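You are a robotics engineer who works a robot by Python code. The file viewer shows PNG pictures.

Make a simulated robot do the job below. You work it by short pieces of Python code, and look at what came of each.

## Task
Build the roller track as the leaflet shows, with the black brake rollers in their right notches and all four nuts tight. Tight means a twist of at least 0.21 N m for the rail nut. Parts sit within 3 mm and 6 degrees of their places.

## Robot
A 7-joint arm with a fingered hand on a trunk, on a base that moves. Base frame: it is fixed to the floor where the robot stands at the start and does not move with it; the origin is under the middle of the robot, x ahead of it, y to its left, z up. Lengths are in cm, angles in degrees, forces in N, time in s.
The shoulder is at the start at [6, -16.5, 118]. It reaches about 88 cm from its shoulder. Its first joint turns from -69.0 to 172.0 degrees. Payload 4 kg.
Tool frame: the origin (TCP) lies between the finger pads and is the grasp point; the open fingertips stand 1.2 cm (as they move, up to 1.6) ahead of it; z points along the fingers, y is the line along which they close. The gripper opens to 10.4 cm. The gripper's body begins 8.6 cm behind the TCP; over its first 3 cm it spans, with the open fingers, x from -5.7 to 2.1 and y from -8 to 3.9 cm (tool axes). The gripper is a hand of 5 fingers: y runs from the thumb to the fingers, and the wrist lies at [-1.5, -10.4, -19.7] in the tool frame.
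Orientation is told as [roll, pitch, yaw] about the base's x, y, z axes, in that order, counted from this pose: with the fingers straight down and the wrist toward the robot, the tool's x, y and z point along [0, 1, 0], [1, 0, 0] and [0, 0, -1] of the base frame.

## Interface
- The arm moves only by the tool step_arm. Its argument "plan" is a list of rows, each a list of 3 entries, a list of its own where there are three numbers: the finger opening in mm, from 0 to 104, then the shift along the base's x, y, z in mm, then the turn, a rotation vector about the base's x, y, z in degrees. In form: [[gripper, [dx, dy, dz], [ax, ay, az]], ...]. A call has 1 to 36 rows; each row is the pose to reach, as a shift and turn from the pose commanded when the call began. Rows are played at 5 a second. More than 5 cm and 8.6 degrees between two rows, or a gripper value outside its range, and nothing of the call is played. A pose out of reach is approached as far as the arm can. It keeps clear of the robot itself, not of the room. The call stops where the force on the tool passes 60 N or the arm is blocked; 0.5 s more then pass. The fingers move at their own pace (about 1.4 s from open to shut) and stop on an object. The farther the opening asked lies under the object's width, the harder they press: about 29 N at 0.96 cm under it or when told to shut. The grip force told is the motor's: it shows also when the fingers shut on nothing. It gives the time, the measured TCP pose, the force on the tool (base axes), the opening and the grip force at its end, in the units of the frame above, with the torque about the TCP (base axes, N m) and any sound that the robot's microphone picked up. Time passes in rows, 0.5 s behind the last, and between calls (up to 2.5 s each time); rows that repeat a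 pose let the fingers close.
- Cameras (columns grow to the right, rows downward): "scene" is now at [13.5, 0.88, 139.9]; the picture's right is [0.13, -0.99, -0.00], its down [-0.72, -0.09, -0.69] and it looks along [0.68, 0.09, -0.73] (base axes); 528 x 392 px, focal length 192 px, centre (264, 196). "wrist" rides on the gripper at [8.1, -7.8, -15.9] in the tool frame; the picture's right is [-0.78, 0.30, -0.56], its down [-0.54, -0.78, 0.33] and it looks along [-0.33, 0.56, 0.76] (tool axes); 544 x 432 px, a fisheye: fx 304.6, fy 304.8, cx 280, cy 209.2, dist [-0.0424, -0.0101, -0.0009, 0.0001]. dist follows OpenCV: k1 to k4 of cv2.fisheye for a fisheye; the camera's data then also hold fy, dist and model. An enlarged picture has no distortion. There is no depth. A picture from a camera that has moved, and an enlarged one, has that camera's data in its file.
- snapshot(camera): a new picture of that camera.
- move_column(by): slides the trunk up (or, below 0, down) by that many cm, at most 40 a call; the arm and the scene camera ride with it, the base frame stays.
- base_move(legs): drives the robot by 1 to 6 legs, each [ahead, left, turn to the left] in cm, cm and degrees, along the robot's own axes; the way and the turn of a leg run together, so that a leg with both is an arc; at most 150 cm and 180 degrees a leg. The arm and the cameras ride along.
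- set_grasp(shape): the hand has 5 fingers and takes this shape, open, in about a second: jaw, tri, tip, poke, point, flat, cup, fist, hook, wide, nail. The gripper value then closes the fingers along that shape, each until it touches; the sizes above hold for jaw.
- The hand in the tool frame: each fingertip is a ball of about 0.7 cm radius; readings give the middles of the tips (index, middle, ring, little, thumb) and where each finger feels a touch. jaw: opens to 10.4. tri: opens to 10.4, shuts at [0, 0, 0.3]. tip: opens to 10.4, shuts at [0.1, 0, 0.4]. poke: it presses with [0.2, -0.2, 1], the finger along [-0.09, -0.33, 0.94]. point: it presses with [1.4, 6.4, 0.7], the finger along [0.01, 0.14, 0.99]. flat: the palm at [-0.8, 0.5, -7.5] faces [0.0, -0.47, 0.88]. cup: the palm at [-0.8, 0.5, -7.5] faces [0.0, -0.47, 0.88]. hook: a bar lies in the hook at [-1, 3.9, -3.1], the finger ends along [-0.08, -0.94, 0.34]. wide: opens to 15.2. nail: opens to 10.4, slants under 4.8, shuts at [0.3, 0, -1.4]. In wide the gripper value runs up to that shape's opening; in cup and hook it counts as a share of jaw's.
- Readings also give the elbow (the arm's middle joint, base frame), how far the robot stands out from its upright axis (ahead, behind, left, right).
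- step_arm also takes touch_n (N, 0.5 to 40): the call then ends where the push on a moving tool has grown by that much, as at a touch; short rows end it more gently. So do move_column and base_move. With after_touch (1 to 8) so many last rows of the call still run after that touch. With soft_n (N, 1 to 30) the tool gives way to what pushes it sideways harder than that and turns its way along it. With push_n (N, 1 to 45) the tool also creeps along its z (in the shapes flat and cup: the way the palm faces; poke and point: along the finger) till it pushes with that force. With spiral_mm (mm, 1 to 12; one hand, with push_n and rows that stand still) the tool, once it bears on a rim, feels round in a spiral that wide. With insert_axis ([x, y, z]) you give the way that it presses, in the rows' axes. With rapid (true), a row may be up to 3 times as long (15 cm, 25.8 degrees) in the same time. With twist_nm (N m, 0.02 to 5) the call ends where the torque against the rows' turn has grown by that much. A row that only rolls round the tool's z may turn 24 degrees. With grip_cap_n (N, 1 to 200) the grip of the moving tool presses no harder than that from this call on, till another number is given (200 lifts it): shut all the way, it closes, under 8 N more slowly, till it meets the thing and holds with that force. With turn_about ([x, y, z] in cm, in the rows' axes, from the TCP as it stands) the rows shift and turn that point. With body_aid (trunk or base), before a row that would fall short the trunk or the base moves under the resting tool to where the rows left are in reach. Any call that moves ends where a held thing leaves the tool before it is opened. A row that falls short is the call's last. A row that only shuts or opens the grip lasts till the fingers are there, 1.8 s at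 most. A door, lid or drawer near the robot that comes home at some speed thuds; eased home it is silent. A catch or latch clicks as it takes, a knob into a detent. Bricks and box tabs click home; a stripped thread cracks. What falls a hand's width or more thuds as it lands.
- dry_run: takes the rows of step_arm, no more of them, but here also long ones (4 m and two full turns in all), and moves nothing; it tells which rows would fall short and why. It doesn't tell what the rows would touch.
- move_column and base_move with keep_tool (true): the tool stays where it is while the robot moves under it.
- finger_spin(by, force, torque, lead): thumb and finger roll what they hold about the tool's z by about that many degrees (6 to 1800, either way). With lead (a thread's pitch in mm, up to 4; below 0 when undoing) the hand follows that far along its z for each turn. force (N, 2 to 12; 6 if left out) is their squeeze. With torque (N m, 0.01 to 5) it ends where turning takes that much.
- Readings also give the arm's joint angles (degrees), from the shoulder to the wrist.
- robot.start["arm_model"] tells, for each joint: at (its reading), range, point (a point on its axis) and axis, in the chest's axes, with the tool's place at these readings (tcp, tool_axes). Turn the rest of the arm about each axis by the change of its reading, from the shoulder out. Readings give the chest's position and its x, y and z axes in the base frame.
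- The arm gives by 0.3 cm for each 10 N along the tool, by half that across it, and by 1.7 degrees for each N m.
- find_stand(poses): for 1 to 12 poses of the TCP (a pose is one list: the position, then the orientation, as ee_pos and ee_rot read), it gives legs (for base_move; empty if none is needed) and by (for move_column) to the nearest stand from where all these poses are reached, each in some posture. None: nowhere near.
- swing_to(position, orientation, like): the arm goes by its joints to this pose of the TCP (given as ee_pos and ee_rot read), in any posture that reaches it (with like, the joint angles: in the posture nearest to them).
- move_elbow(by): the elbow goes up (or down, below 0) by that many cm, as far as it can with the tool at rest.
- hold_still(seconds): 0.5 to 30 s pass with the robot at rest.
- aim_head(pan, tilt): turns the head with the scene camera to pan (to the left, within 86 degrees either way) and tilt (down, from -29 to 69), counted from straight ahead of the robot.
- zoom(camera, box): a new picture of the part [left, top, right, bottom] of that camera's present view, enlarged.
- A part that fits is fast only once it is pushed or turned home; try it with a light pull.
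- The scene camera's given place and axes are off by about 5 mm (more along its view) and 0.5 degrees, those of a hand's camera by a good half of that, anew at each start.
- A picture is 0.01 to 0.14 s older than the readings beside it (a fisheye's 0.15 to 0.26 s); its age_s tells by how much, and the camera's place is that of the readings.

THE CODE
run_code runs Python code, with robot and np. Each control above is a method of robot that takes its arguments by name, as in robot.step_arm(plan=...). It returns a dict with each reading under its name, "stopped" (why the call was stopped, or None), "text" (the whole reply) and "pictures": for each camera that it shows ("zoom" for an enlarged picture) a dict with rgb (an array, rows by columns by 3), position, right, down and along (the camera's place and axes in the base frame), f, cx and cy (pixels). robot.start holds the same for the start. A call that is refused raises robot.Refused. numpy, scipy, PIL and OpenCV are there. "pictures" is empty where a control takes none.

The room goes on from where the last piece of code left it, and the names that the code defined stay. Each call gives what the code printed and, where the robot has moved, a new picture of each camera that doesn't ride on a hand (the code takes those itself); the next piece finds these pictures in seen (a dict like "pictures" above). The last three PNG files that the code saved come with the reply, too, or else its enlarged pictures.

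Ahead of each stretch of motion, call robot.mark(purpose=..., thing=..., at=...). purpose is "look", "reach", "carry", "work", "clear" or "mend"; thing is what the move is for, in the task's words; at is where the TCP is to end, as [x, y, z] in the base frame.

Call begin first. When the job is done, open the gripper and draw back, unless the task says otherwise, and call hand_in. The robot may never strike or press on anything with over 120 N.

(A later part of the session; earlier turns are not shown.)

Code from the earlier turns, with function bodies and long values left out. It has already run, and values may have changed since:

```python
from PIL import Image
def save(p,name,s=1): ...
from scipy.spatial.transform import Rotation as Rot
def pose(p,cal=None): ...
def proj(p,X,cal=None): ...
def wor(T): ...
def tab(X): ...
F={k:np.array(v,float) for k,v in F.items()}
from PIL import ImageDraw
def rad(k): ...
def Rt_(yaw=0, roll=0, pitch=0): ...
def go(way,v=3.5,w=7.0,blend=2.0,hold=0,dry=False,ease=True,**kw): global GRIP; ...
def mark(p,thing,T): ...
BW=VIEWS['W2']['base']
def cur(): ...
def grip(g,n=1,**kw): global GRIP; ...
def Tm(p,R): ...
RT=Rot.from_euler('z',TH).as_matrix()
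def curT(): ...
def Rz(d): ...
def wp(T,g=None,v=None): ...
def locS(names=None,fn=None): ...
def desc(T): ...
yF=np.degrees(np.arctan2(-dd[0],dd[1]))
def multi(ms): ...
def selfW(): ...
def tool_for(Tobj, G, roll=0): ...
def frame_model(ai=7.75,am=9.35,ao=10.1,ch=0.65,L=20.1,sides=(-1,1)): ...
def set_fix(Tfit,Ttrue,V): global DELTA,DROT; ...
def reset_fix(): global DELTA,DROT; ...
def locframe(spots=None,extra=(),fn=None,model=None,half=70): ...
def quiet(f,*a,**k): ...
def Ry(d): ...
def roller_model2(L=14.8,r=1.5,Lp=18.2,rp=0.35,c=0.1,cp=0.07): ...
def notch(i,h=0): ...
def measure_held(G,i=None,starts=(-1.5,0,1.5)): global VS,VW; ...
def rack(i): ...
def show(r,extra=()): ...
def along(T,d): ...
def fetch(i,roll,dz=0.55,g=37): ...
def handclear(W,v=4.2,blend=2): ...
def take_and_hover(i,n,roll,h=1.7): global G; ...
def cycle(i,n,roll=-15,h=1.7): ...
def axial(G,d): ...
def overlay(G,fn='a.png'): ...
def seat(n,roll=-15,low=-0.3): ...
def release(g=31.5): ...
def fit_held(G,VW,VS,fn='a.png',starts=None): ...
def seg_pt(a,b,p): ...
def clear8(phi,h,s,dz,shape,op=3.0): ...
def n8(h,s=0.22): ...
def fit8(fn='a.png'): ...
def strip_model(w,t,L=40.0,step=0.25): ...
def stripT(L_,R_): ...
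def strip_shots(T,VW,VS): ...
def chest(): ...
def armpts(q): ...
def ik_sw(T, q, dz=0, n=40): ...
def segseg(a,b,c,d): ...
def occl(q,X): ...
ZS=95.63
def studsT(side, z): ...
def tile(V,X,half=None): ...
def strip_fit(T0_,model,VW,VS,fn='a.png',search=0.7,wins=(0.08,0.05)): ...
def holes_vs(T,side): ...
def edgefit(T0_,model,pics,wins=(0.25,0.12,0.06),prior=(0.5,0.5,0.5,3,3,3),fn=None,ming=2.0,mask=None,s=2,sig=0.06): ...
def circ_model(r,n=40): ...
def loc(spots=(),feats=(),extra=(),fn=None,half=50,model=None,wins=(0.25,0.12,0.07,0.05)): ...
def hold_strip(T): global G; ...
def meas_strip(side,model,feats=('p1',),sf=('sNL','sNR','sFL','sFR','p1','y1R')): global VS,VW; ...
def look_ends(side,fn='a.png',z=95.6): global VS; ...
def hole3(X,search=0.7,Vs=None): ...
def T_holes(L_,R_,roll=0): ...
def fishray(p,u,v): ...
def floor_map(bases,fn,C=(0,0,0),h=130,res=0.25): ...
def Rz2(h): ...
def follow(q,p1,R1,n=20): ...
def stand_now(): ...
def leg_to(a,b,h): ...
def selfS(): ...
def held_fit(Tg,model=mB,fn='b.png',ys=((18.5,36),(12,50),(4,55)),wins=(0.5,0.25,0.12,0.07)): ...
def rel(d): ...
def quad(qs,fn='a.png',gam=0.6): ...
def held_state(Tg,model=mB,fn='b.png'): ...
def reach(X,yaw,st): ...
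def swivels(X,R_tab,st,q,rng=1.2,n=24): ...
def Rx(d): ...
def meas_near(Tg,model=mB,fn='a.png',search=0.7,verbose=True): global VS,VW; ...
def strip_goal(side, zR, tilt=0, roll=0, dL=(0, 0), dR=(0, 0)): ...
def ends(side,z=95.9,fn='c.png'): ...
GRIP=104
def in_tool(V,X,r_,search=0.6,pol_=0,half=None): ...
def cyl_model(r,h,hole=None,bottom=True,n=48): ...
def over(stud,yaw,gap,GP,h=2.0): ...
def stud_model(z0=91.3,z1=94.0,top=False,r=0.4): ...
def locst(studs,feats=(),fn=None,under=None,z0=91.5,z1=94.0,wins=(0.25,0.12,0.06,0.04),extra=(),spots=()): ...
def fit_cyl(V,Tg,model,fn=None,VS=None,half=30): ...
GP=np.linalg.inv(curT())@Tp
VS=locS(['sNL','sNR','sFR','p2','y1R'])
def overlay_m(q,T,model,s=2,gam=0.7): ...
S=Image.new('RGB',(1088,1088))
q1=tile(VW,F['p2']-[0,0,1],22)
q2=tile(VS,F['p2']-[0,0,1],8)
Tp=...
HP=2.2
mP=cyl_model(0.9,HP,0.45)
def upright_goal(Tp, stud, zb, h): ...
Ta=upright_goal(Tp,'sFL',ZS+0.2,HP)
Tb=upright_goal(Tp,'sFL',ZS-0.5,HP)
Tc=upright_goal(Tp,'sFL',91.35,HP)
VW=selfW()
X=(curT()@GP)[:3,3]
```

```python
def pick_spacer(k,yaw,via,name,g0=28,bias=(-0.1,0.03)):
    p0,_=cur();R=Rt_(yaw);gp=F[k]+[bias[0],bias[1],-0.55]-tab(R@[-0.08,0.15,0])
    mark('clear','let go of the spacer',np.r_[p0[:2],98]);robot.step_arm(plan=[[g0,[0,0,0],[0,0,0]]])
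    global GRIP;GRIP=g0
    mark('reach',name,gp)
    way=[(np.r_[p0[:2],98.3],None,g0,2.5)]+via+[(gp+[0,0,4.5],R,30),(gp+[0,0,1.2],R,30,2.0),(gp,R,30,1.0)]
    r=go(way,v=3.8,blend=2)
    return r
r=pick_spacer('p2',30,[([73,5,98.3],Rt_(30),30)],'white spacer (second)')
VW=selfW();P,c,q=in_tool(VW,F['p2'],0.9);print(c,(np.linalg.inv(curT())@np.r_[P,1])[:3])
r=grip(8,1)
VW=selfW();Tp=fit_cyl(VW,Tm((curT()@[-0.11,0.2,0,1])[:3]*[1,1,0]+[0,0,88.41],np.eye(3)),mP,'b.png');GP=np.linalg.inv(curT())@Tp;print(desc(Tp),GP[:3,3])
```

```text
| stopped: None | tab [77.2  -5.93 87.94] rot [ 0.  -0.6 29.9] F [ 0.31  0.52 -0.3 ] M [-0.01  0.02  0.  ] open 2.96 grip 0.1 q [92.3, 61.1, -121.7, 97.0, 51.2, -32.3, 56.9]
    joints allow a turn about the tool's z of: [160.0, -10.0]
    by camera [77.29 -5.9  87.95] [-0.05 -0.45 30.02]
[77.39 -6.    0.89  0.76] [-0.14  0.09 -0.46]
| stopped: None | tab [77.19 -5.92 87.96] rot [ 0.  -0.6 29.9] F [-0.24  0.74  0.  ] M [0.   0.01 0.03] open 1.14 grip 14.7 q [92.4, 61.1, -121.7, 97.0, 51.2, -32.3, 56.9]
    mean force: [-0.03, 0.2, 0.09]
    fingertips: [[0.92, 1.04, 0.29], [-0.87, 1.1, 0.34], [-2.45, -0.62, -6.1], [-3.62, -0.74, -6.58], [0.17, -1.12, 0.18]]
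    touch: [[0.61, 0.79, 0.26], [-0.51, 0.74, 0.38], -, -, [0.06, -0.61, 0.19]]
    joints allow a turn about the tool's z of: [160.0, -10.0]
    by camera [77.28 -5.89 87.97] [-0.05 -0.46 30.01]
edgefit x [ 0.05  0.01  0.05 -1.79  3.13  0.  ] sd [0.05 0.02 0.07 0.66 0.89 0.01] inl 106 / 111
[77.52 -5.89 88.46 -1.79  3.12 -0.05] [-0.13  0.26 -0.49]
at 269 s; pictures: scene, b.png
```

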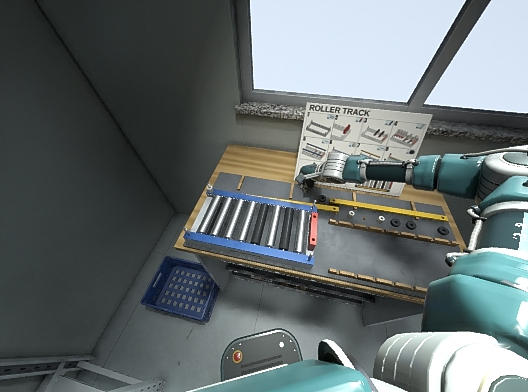

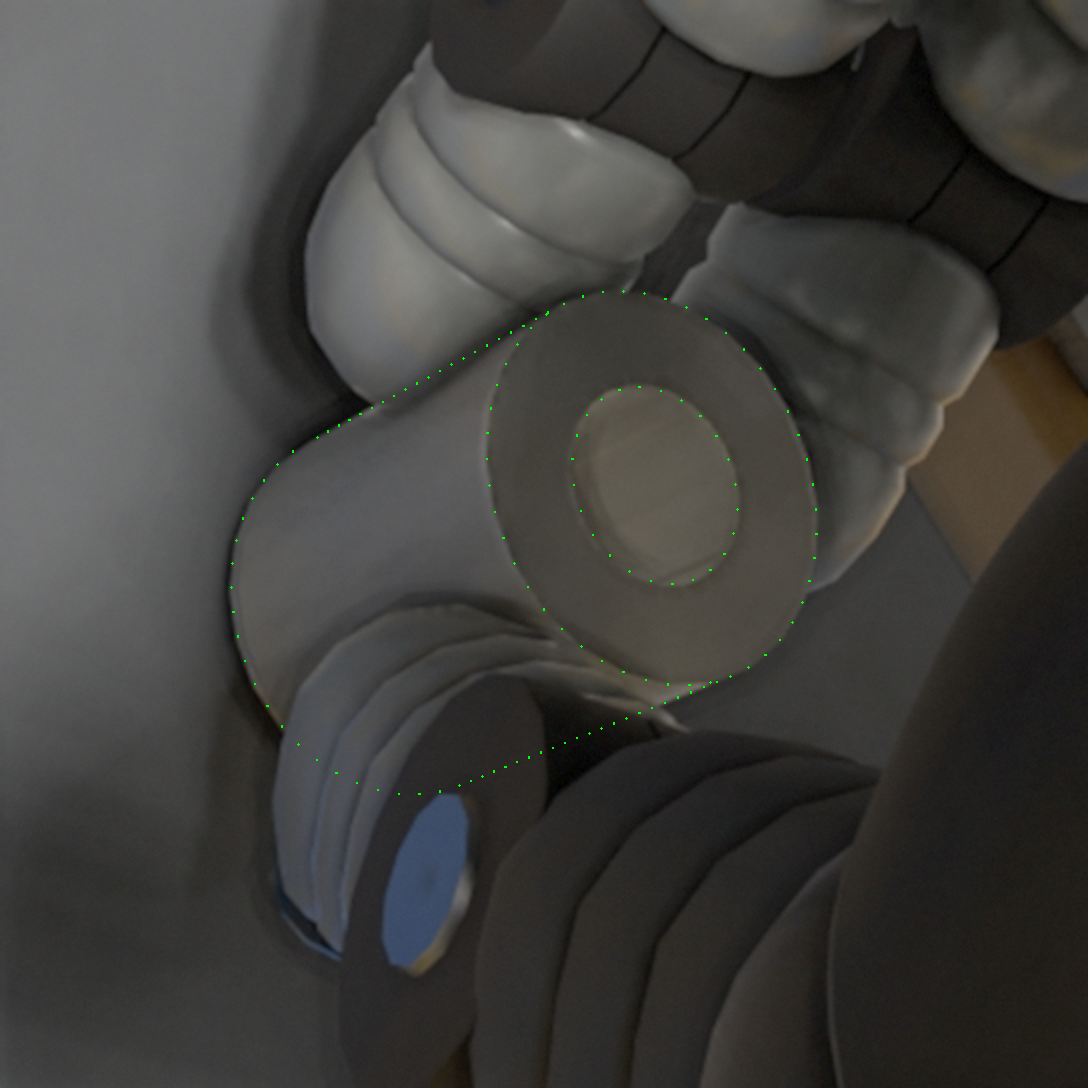

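```python
def goal_for(GP,stud,zb,h,yaw):
    R=RT.T@Rt_(yaw);ax=R@GP[:3,2];R=Rot.from_rotvec(np.cross(ax,[0,0,1])).as_matrix()@R
    return Tm(np.r_[F[stud][:2],zb]-R@(GP@[0,0,-h,1])[:3],R)
def carry_spacer(stud,yaw,via,name,bias=(-0.1,0.0),g=8):
    p0,_=cur();Te=goal_for(GP,stud,ZS+0.5,HP,yaw);Te[:2,3]+=bias;pe,Re,_=wp(Te)
    mark('carry',name,pe);d=(via[-1][0] if via else p0)-pe;d=np.r_[d[:2]/np.linalg.norm(d[:2]),0]
    return go([(p0+[0,0,2.5],None,g,2.0)]+via+[(pe+2.5*d+[0,0,1.2],Re,g),(pe,Re,g,1.5)],v=3.6,blend=2,hold=2)
def meas_spacer(stud,studs,feats=(),**kw):
    global VW,GP,Tp
    VW=locst([stud]+studs,feats,fn='a.png',under=stud,**kw)
    Tp=fit_cyl(VW,curT()@GP,mP,'b.png');GP=np.linalg.inv(curT())@Tp;print(desc(Tp),'top in tool',GP[:3,3],'bottom vs stud',(Tp@[0,0,-HP,1])[:3]-F[stud])
r=carry_spacer('sNL',30,[(np.array([72,0,97.0]),None,8)],'white spacer to the near-left stud')
save(BW,'w.png',2)
meas_spacer('sNL',['sFL'],z0=91.5,z1=94)
```

```text
| stopped: None | tab [47.15 27.6  97.74] rot [ 0.  -3.8 30. ] F [-0.17 -0.15 -0.9 ] M [-0.01 -0.02  0.  ] open 1.25 grip 14.0 q [94.5, 5.4, -106.3, 112.8, 47.9, -85.2, 109.3]
    mean force: [0.2, 0.05, -0.23]
    touch: [[0.51, 0.67, 0.34], [-0.55, 0.81, 0.37], -, -, [0.02, -0.84, 0.18]]
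    joints allow a turn about the tool's z of: [80.0, -70.0]
    by camera [47.08 27.7  97.75] [-0.07 -3.83 29.99]
edgefit x [ 0.01 -0.06  0.   -0.   -0.    0.  ] sd [0.11 0.03 0.08 0.12 0.12 0.09] inl 42 / 49
hand shift [-0.01  0.06  0.  ] rot [0.01 0.04 0.01] tcp [47.11 27.71 97.75]
edgefit x [-0.08 -0.12 -0.    2.43 -0.11 -0.  ] sd [0.05 0.02 0.07 0.61 0.76 0.01] inl 110 / 113
[47.28 27.59 98.25  2.27  0.16  0.04] top in tool [-0.19  0.12 -0.5 ] bottom vs stud [-0.15 -0.02  0.43]
at 274 s; pictures: scene, w.png, a.png, b.png
```

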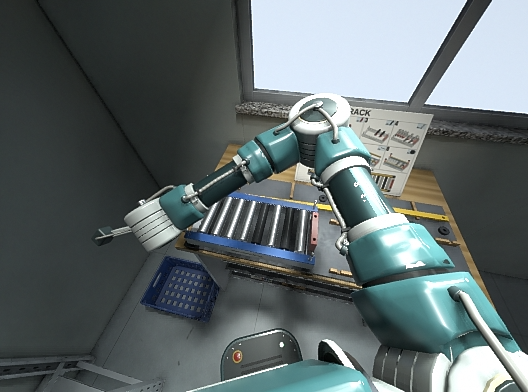

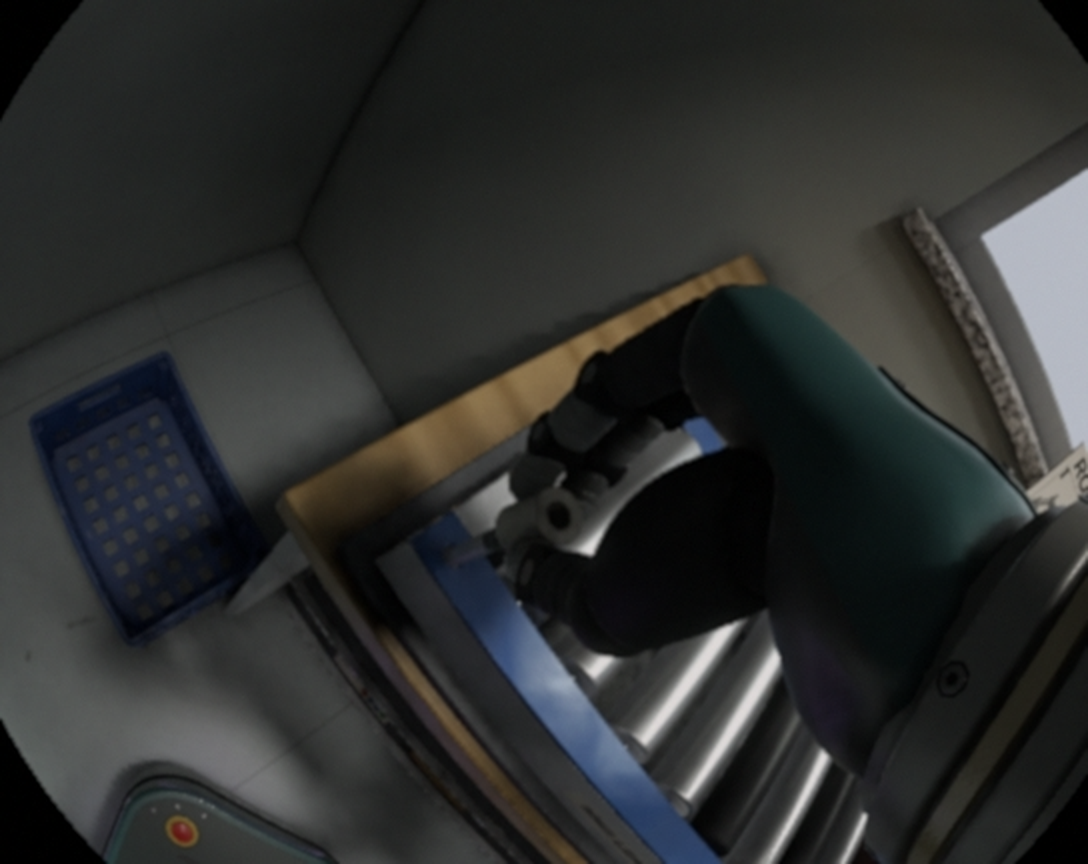

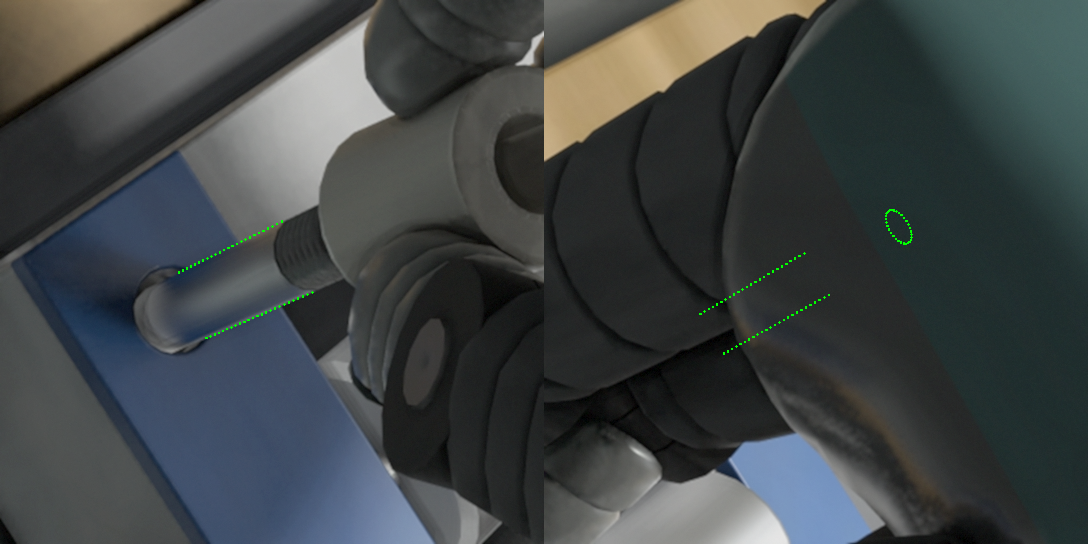

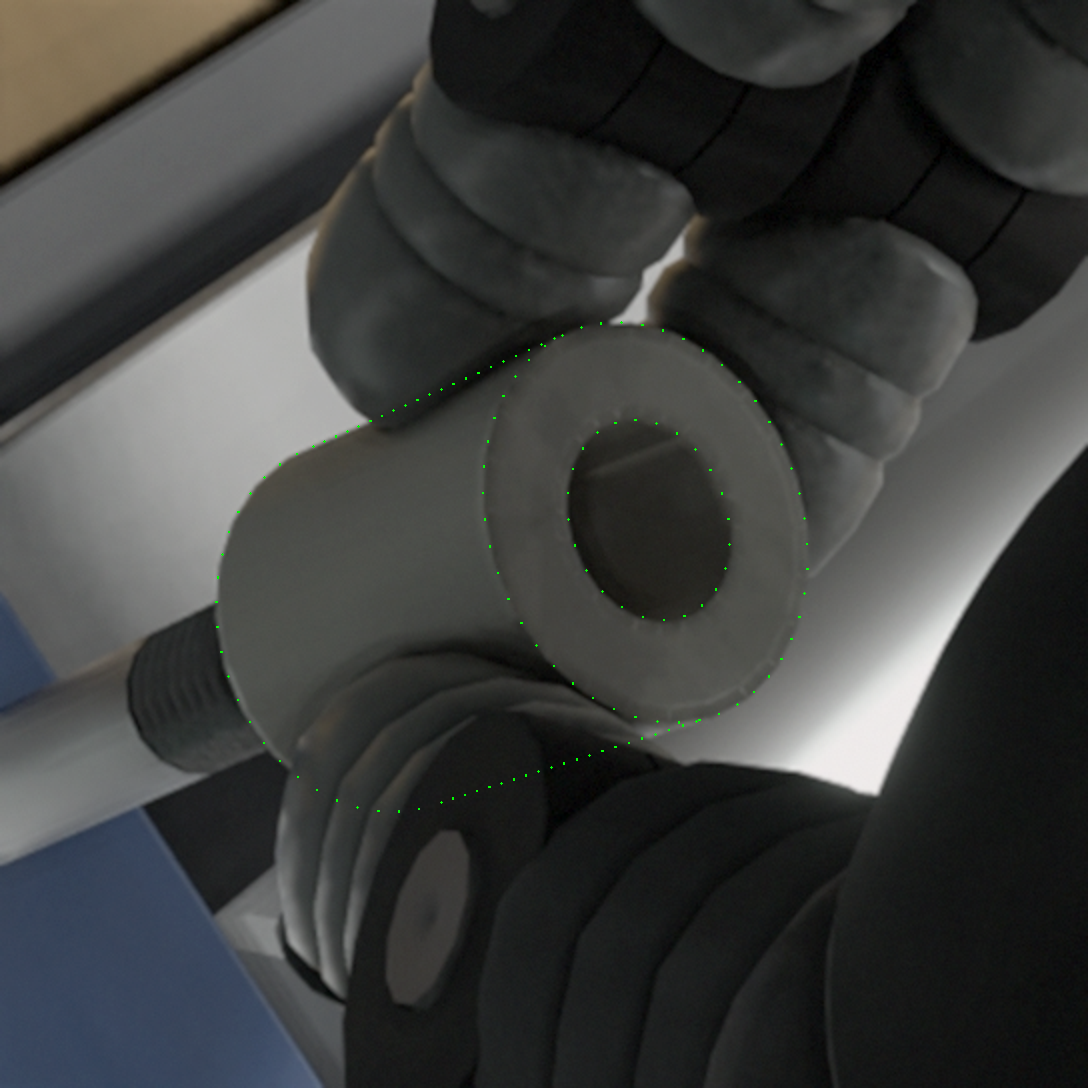

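```python
def ring_model(z,r=0.4):
    def m(cam):
        a0=np.arctan2(cam[1],cam[0]);t=a0+np.linspace(-1.1,1.1,24);return np.c_[r*np.cos(t),r*np.sin(t),np.full_like(t,z)],np.c_[-np.sin(t),np.cos(t),0*t]
    return m
VS=locS(['sNR','sFR','sFL','p3','y1R']);S=Image.new('RGB',(1056,1568))
for i,k in enumerate(('sNR','sFR','sFL')):
    q=tile(VS,F[k]-[0,0,1.2],8)
    T=edgefit(Tm(F[k],np.eye(3)),ring_model(-1.5),[q],wins=(0.15,0.08),prior=(0.005,0.005,0.5,0.01,0.01,0.01));print(k,T[2,3]-1.5-ZS)
    S.paste(overlay_m(q,T,ring_model(-1.5),1),((i%2)*528,(i//2)*392))
q=tile(VW,F['sNL']-[0,0,2],24);S.paste(overlay_m(q,Tm(F['sNL'],np.eye(3)),ring_model(-1.5),1),(0,800));S.crop((0,0,1056,1344)).save('a.png')
```

```text
scene fix [ 0.1   0.08 -0.1   0.08  0.01 -0.41] {'sNR': 0.01, 'sFR': 0.14, 'sFL': 0.01}
edgefit x [ 0.  0.  0.  0. -0.  0.] sd [0.   0.   0.04 0.01 0.01 0.01] inl 24 / 24
sNR -1.5016686079767112
edgefit x [-0.   -0.    0.09 -0.    0.   -0.  ] sd [0.   0.   0.04 0.01 0.01 0.01] inl 13 / 17
sFR -1.4155701027901273
edgefit x [-0.   0.   0.1  0.   0.  -0. ] sd [0.   0.   0.03 0.01 0.01 0.01] inl 12 / 23
sFL -1.4060090110649384
at 274 s; pictures: a.png
```

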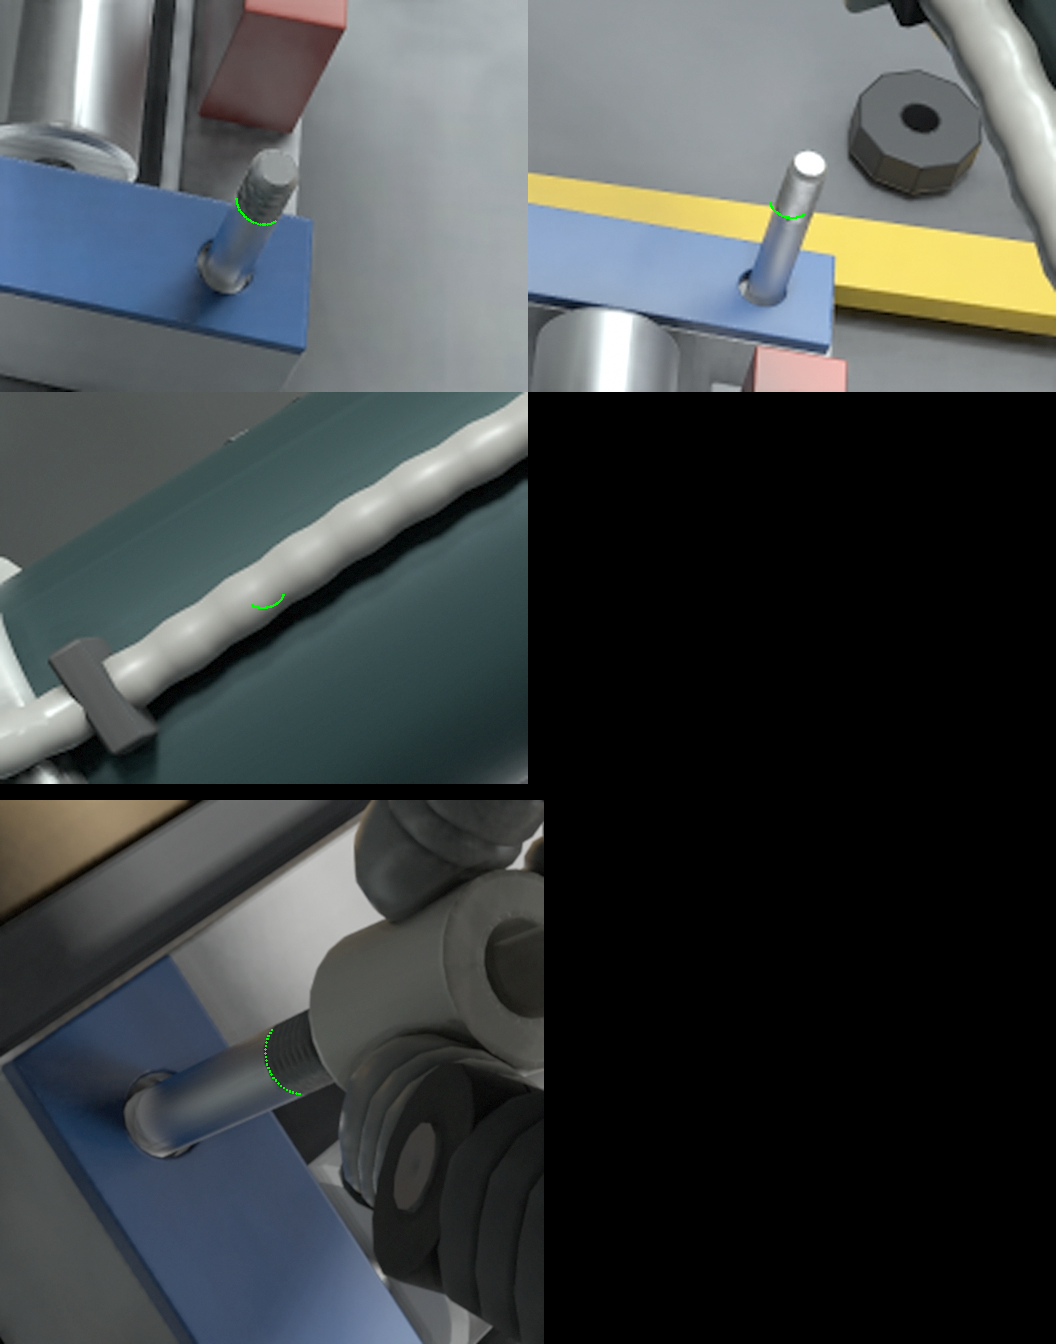

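```python
_sm=stud_model
def stud_model(z0=91.3,z1=94.0,top=False,r=0.4,ring=True):
    a=_sm(z0,z1,top,r);b=ring_model(-1.5)
    def m(cam):
        P,D=a(cam)
        if not ring:return P,D
        P2,D2=b(cam);return np.vstack([P,P2]),np.vstack([D,D2])
    return m
meas_spacer('sNL',[],z0=91.8,z1=94)
def seat_spacer(stud,name,g=8,zb=91.35):
    Ta=upright_goal(Tp,stud,ZS+0.2,HP);Tb=upright_goal(Tp,stud,ZS-0.5,HP);Tc=upright_goal(Tp,stud,zb,HP)
    mark('work',name,Tc[:3,3])
    r=go([wp(Ta,g,0.15),wp(Tb,g,0.25),wp(Tc,g,0.5)],w=1.2,blend=1.2,touch_n=4)
    V=selfW();X=(curT()@GP)[:3,3];quad([tile(V,X+[0,0,-1],36),tile(V,X+[0,0,-1],80)],'c.png');print('top at',X)
    return r
r=seat_spacer('sNL','white spacer down the near-left stud')
```

```text
edgefit x [-0.01 -0.05 -0.01 -0.01  0.   -0.  ] sd [0.05 0.02 0.07 0.12 0.12 0.12] inl 62 / 65
hand shift [0.01 0.05 0.01] rot [0.01 0.04 0.01] tcp [47.12 27.71 97.75]
edgefit x [-0.01  0.    0.01  0.08 -0.07  0.  ] sd [0.06 0.02 0.07 0.62 0.81 0.01] inl 109 / 111
[47.29 27.58 98.27  2.36  0.1   0.04] top in tool [-0.19  0.12 -0.51] bottom vs stud [-0.14 -0.01  0.44]
| stopped: None | tab [47.26 27.77 93.12] rot [-2.2 -3.  30. ] F [-0.14 -2.53  0.7 ] M [ 0.01  0.01 -0.01] open 1.18 grip 11.2 q [90.5, 3.0, -110.6, 108.6, 44.7, -83.6, 109.5]
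    touch: [[0.45, 0.74, 0.27], [-0.56, 0.75, 0.28], -, -, [0.01, -0.69, 0.19]]
    joints allow a turn about the tool's z of: [90.0, -70.0]
    by camera [47.22 27.81 93.08] [-2.24 -2.89 30.16]
top at [47.4  27.69 93.62]
at 277 s; pictures: scene, a.png, b.png, c.png
```

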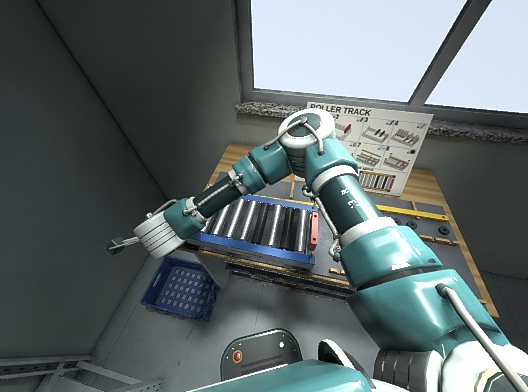

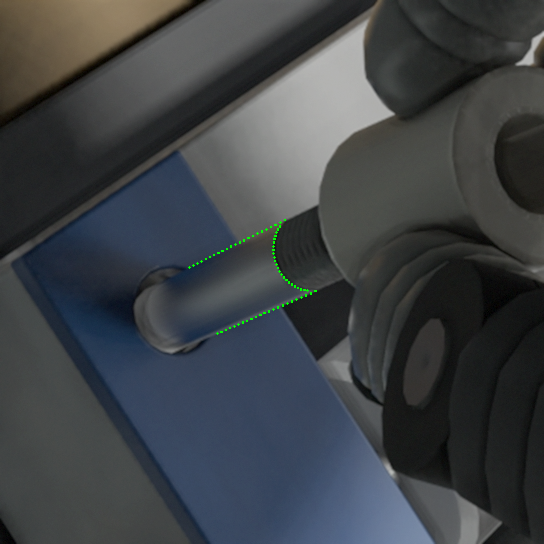

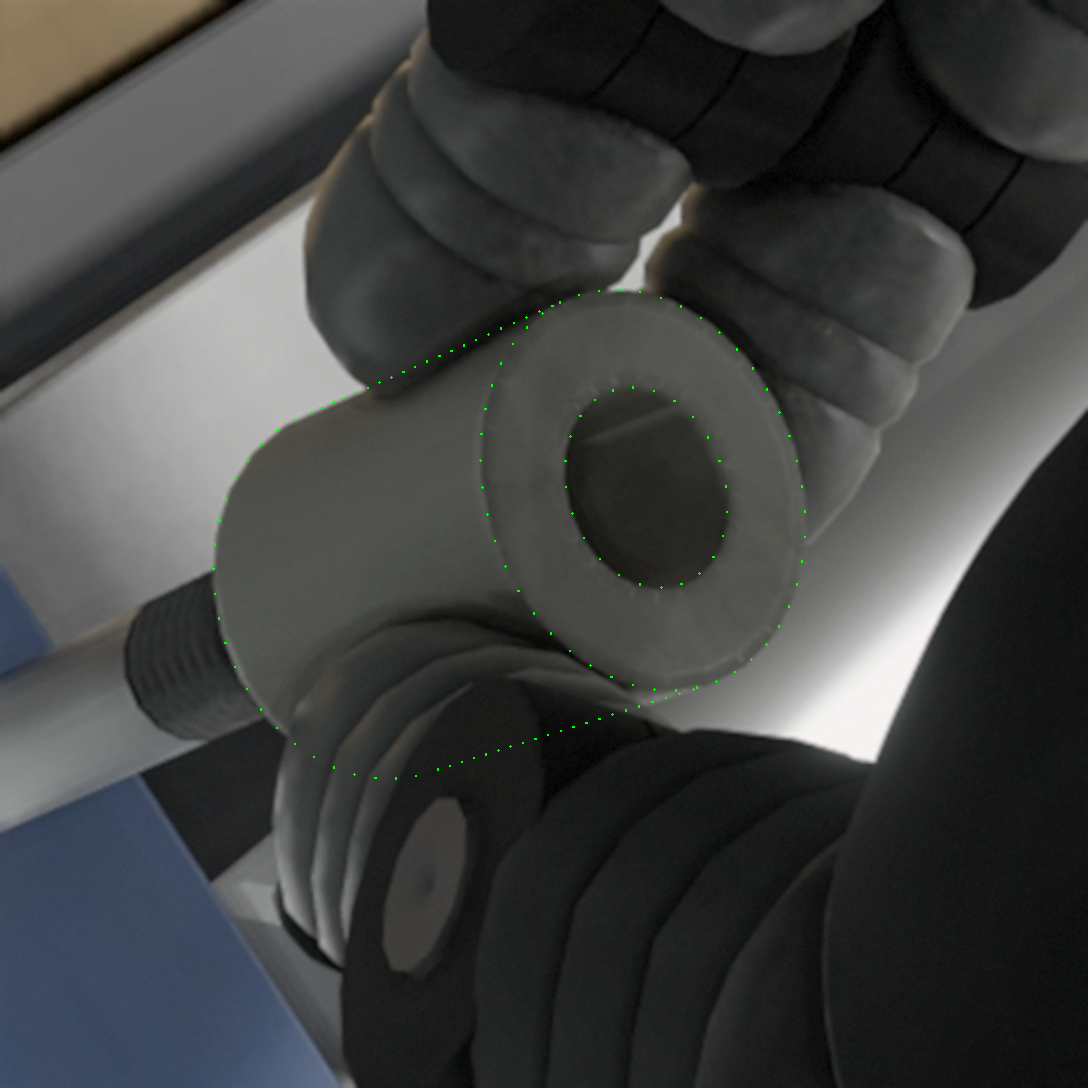

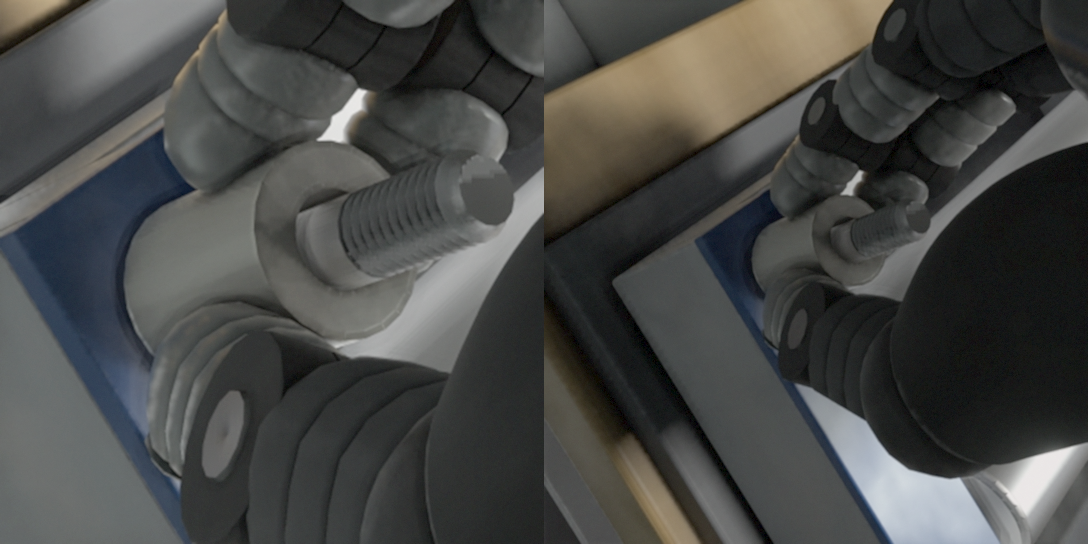

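```python
def close_on_spacer(k):
    global VW,GP,Tp
    VW=selfW();P,c,q=in_tool(VW,F[k],0.9);d=(np.linalg.inv(curT())@np.r_[P,1])[:3];print(c,d)
    if np.hypot(d[0]+0.08,d[1]-0.15)>0.35:
        save(q,'b.png',2);return False
    grip(8,1)
    VW=selfW();Tp=fit_cyl(VW,Tm((curT()@[-0.11,0.2,0,1])[:3]*[1,1,0]+[0,0,88.41],np.eye(3)),mP,'b.png');GP=np.linalg.inv(curT())@Tp;print(desc(Tp),GP[:3,3]);return True
r=pick_spacer('p3',75,[([66.5,-17,98.3],Rt_(72),30)],'white spacer (third)',bias=(-0.05,0.0))
ok=close_on_spacer('p3');save(BW,'w.png',2)
```

```text
| stopped: None | tab [ 68.8  -23.11  87.68] rot [ 0.3  0.1 75.1] F [ 0.35  0.07 -1.2 ] M [-0.04  0.01  0.04] open 2.73 grip 0.0 q [96.5, 86.8, -124.9, 93.1, 128.5, -40.6, -70.0]
    joints allow a turn about the tool's z of: [20.0, -140.0]
    by camera [ 68.78 -23.16  87.71] [ 0.2   0.14 75.05]
[ 68.95 -23.08   0.91   1.  ] [-0.14  0.1  -0.72]
| stopped: None | tab [ 68.79 -23.1   87.68] rot [ 0.3  0.1 75. ] F [-1.19 -0.28 -0.1 ] M [ 0.06 -0.02  0.01] open 1.13 grip 12.0 q [96.5, 86.9, -124.9, 93.1, 128.5, -40.6, -70.0]
    mean force: [0.18, -0.24, -0.07]
    fingertips: [[0.76, 1.21, 0.33], [-1.0, 1.2, 0.36], [-2.46, -0.7, -5.94], [-3.65, -0.65, -6.66], [0.04, -1.21, 0.18]]
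    touch: [[0.54, 0.81, 0.3], [-0.5, 0.85, 0.4], -, -, [0.06, -0.75, 0.28]]
    joints allow a turn about the tool's z of: [20.0, -140.0]
    by camera [ 68.77 -23.16  87.71] [ 0.21  0.14 75.05]
edgefit x [-0.01  0.04  0.05 -1.92  0.02  0.  ] sd [0.05 0.03 0.07 0.86 0.73 0.01] inl 106 / 109
[ 68.93 -22.92  88.46  -1.92   0.02  -0.  ] [-0.08  0.23 -0.76]
at 285 s; pictures: scene, b.png, w.png
```

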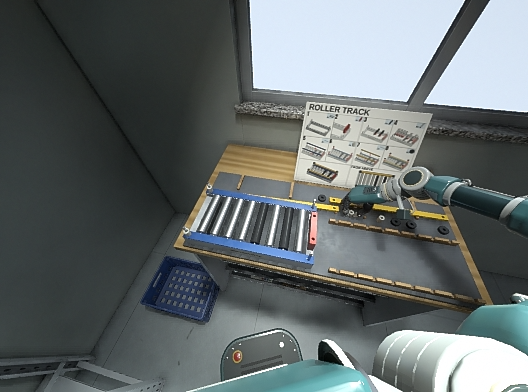

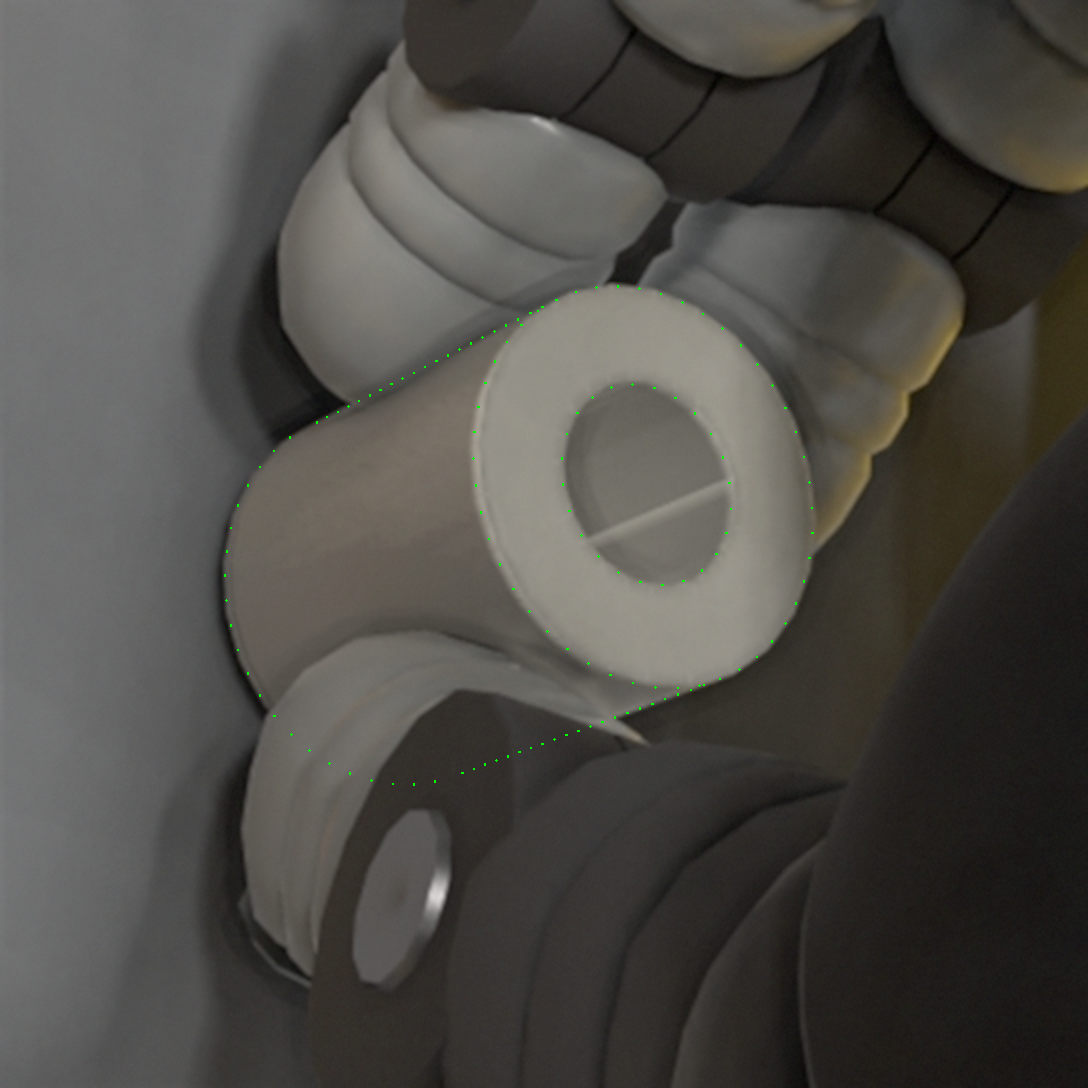

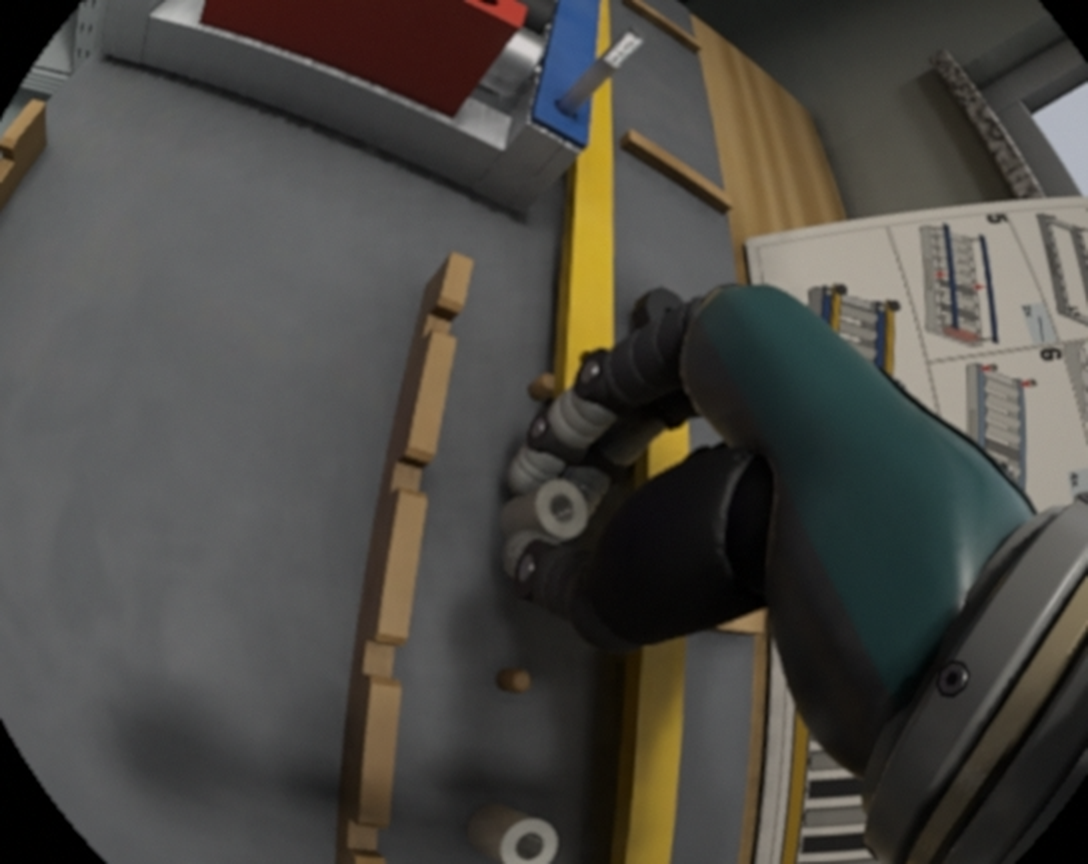

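```python
VY=locst(['sFR'],['p4'],fn=None,z0=91.8);PY2=[tile(VY,X,h) for X,h in (([69.5,-17,87.6],36),([69.5,-8,87.3],45),([69.5,8,87.2],45))]
quad(PY2,'c.png');reset_fix()
def carry_spacer(stud,yaw,via,name,bias=(-0.1,0.0),g=8,up_=4.0):
    p0,_=cur();Te=goal_for(GP,stud,ZS+0.5,HP,yaw);Te[:2,3]+=bias;pe,Re,_=wp(Te)
    mark('carry',name,pe);d=(via[-1][0] if via else p0)-pe;d=np.r_[d[:2]/np.linalg.norm(d[:2]),0]
    return go([(p0+[0,0,up_],None,g,2.0)]+via+[(pe+2.5*d+[0,0,1.2],Re,g),(pe,Re,g,1.5)],v=3.6,blend=2,hold=2)
r=carry_spacer('sFR',75,[(np.array([68,-19,96.5]),None,8)],'white spacer to the far-right stud',bias=(-0.05,0))
meas_spacer('sFR',['sNR'],['p4'],z0=91.8,z1=94)
```

```text
edgefit x [-0.05 -0.01  0.02 -0.01 -0.    0.02] sd [0.02 0.02 0.02 0.1  0.11 0.08] inl 124 / 125
hand shift [ 0.05  0.01 -0.02] rot [ 0.02  0.05 -0.04] tcp [ 68.84 -23.12  87.68]
| stopped: None | tab [65.41 -9.52 97.79] rot [ 0.8 -1.6 75. ] F [ 0.98  0.58 -0.4 ] M [-0.03 -0.02 -0.01] open 1.18 grip 10.7 q [100.3, 82.7, -112.7, 112.9, 105.1, -43.0, -29.8]
    mean force: [-0.15, 0.35, 0.04]
    touch: [[0.62, 0.79, 0.34], [-0.46, 0.89, 0.22], -, -, [-0.04, -0.59, 0.18]]
    joints allow a turn about the tool's z of: [170.0, -160.0]
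    by camera [65.35 -9.5  97.54] [ 0.67 -1.54 74.89]
edgefit x [-0.1  -0.03  0.04  0.    0.02  0.01] sd [0.02 0.01 0.02 0.11 0.11 0.05] inl 149 / 159
hand shift [ 0.1   0.04 -0.04] rot [0.03 0.05 0.05] tcp [65.48 -9.47 97.62]
edgefit x [ 0.02 -0.02  0.01 -0.17  0.55  0.  ] sd [0.05 0.03 0.07 0.78 0.71 0.01] inl 107 / 109
[65.65 -9.32 98.4  -0.34  0.58 -0.08] top in tool [-0.11  0.22 -0.77] bottom vs stud [-0.15 -0.19  0.57]
at 288 s; pictures: scene, c.png, a.png, b.png
```

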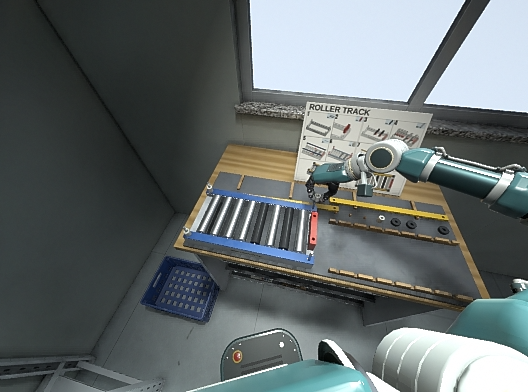

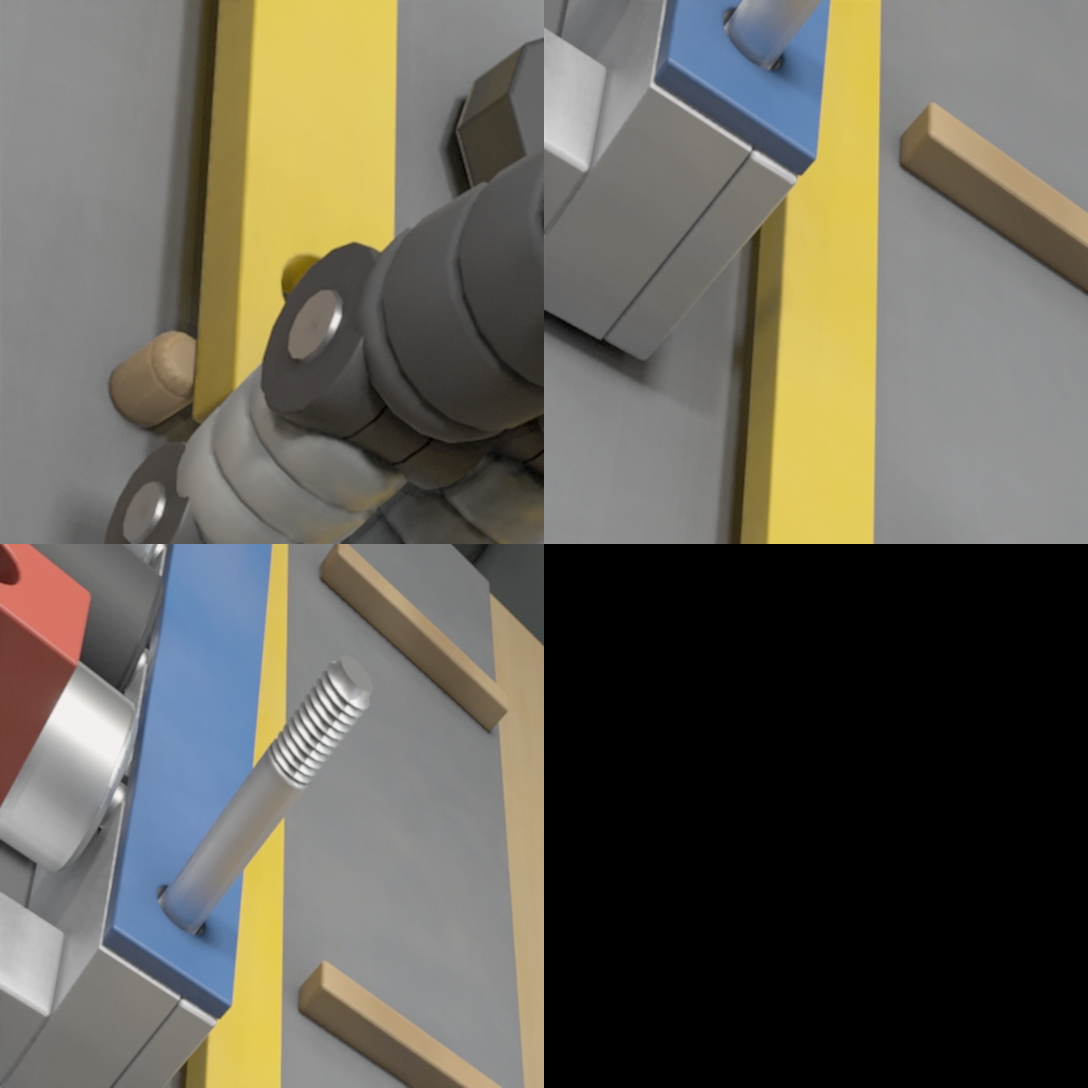

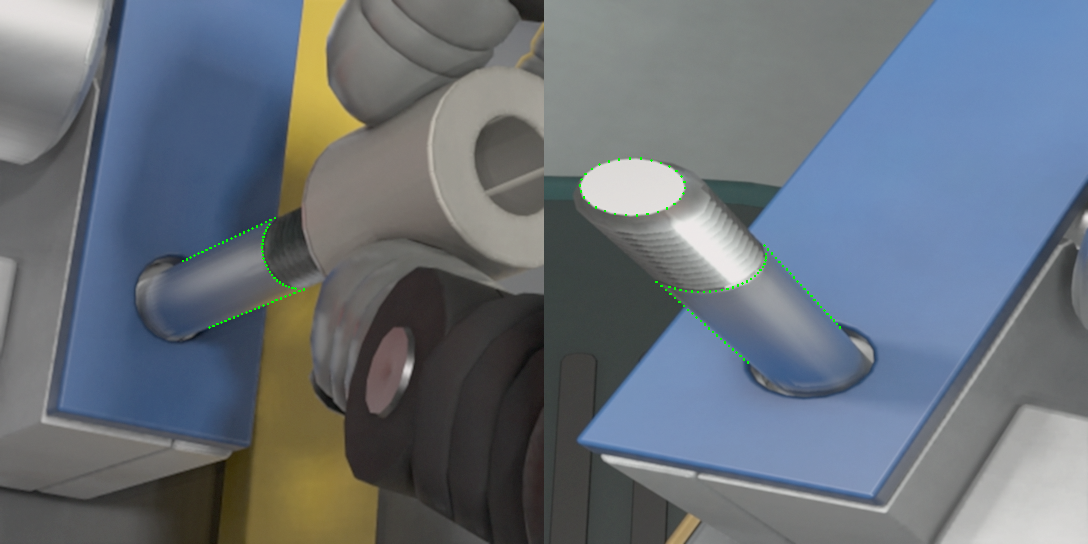

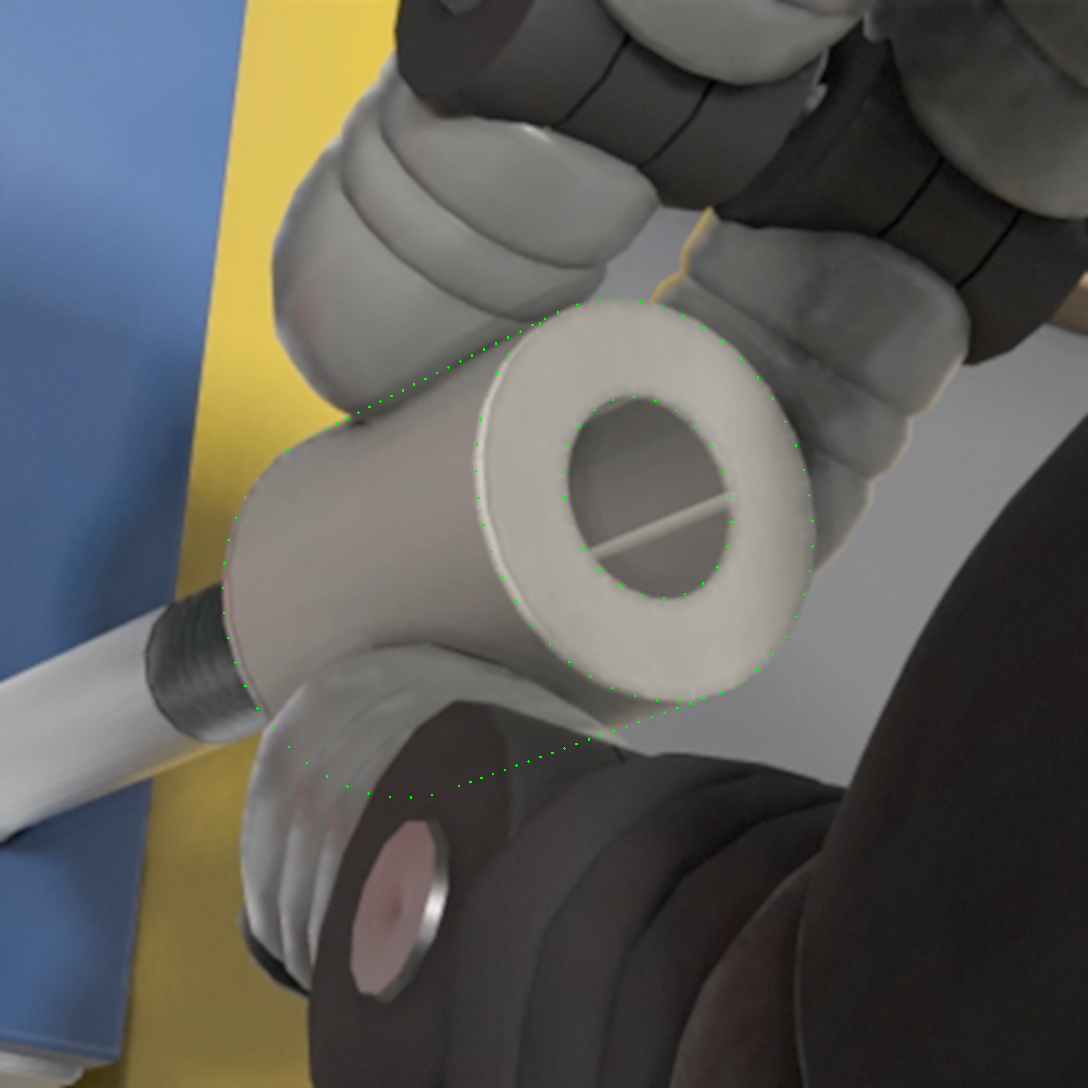

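```python
r=seat_spacer('sFR','white spacer down the far-right stud',zb=91.45)
```

```text
| stopped: stopped in row 11: the force on the tool changed by as much as was asked; the commanded pose now lies on the row's line, as far along as the tool got | tab [65.62 -9.11 95.46] rot [-0.1 -2.1 75. ] F [ 0.02 -0.22  0.  ] M [-0.04 -0.01  0.02] open 1.13 grip 6.3 q [97.0, 81.6, -113.3, 112.2, 103.8, -38.7, -30.6]
    touch: [[0.51, 0.85, 0.48], [-0.5, 0.83, 0.32], -, -, [-0.05, -0.65, 0.23]]
    joints allow a turn about the tool's z of: [170.0, -160.0]
    stopped in row 11: the force on the tool changed by as much as was asked; the commanded pose now lies on the row's line, as far along as the tool got
    by camera [65.63 -9.12 95.42] [-0.02 -2.11 74.98]
top at [65.78 -8.96 96.22]
at 291 s; pictures: scene, c.png
```

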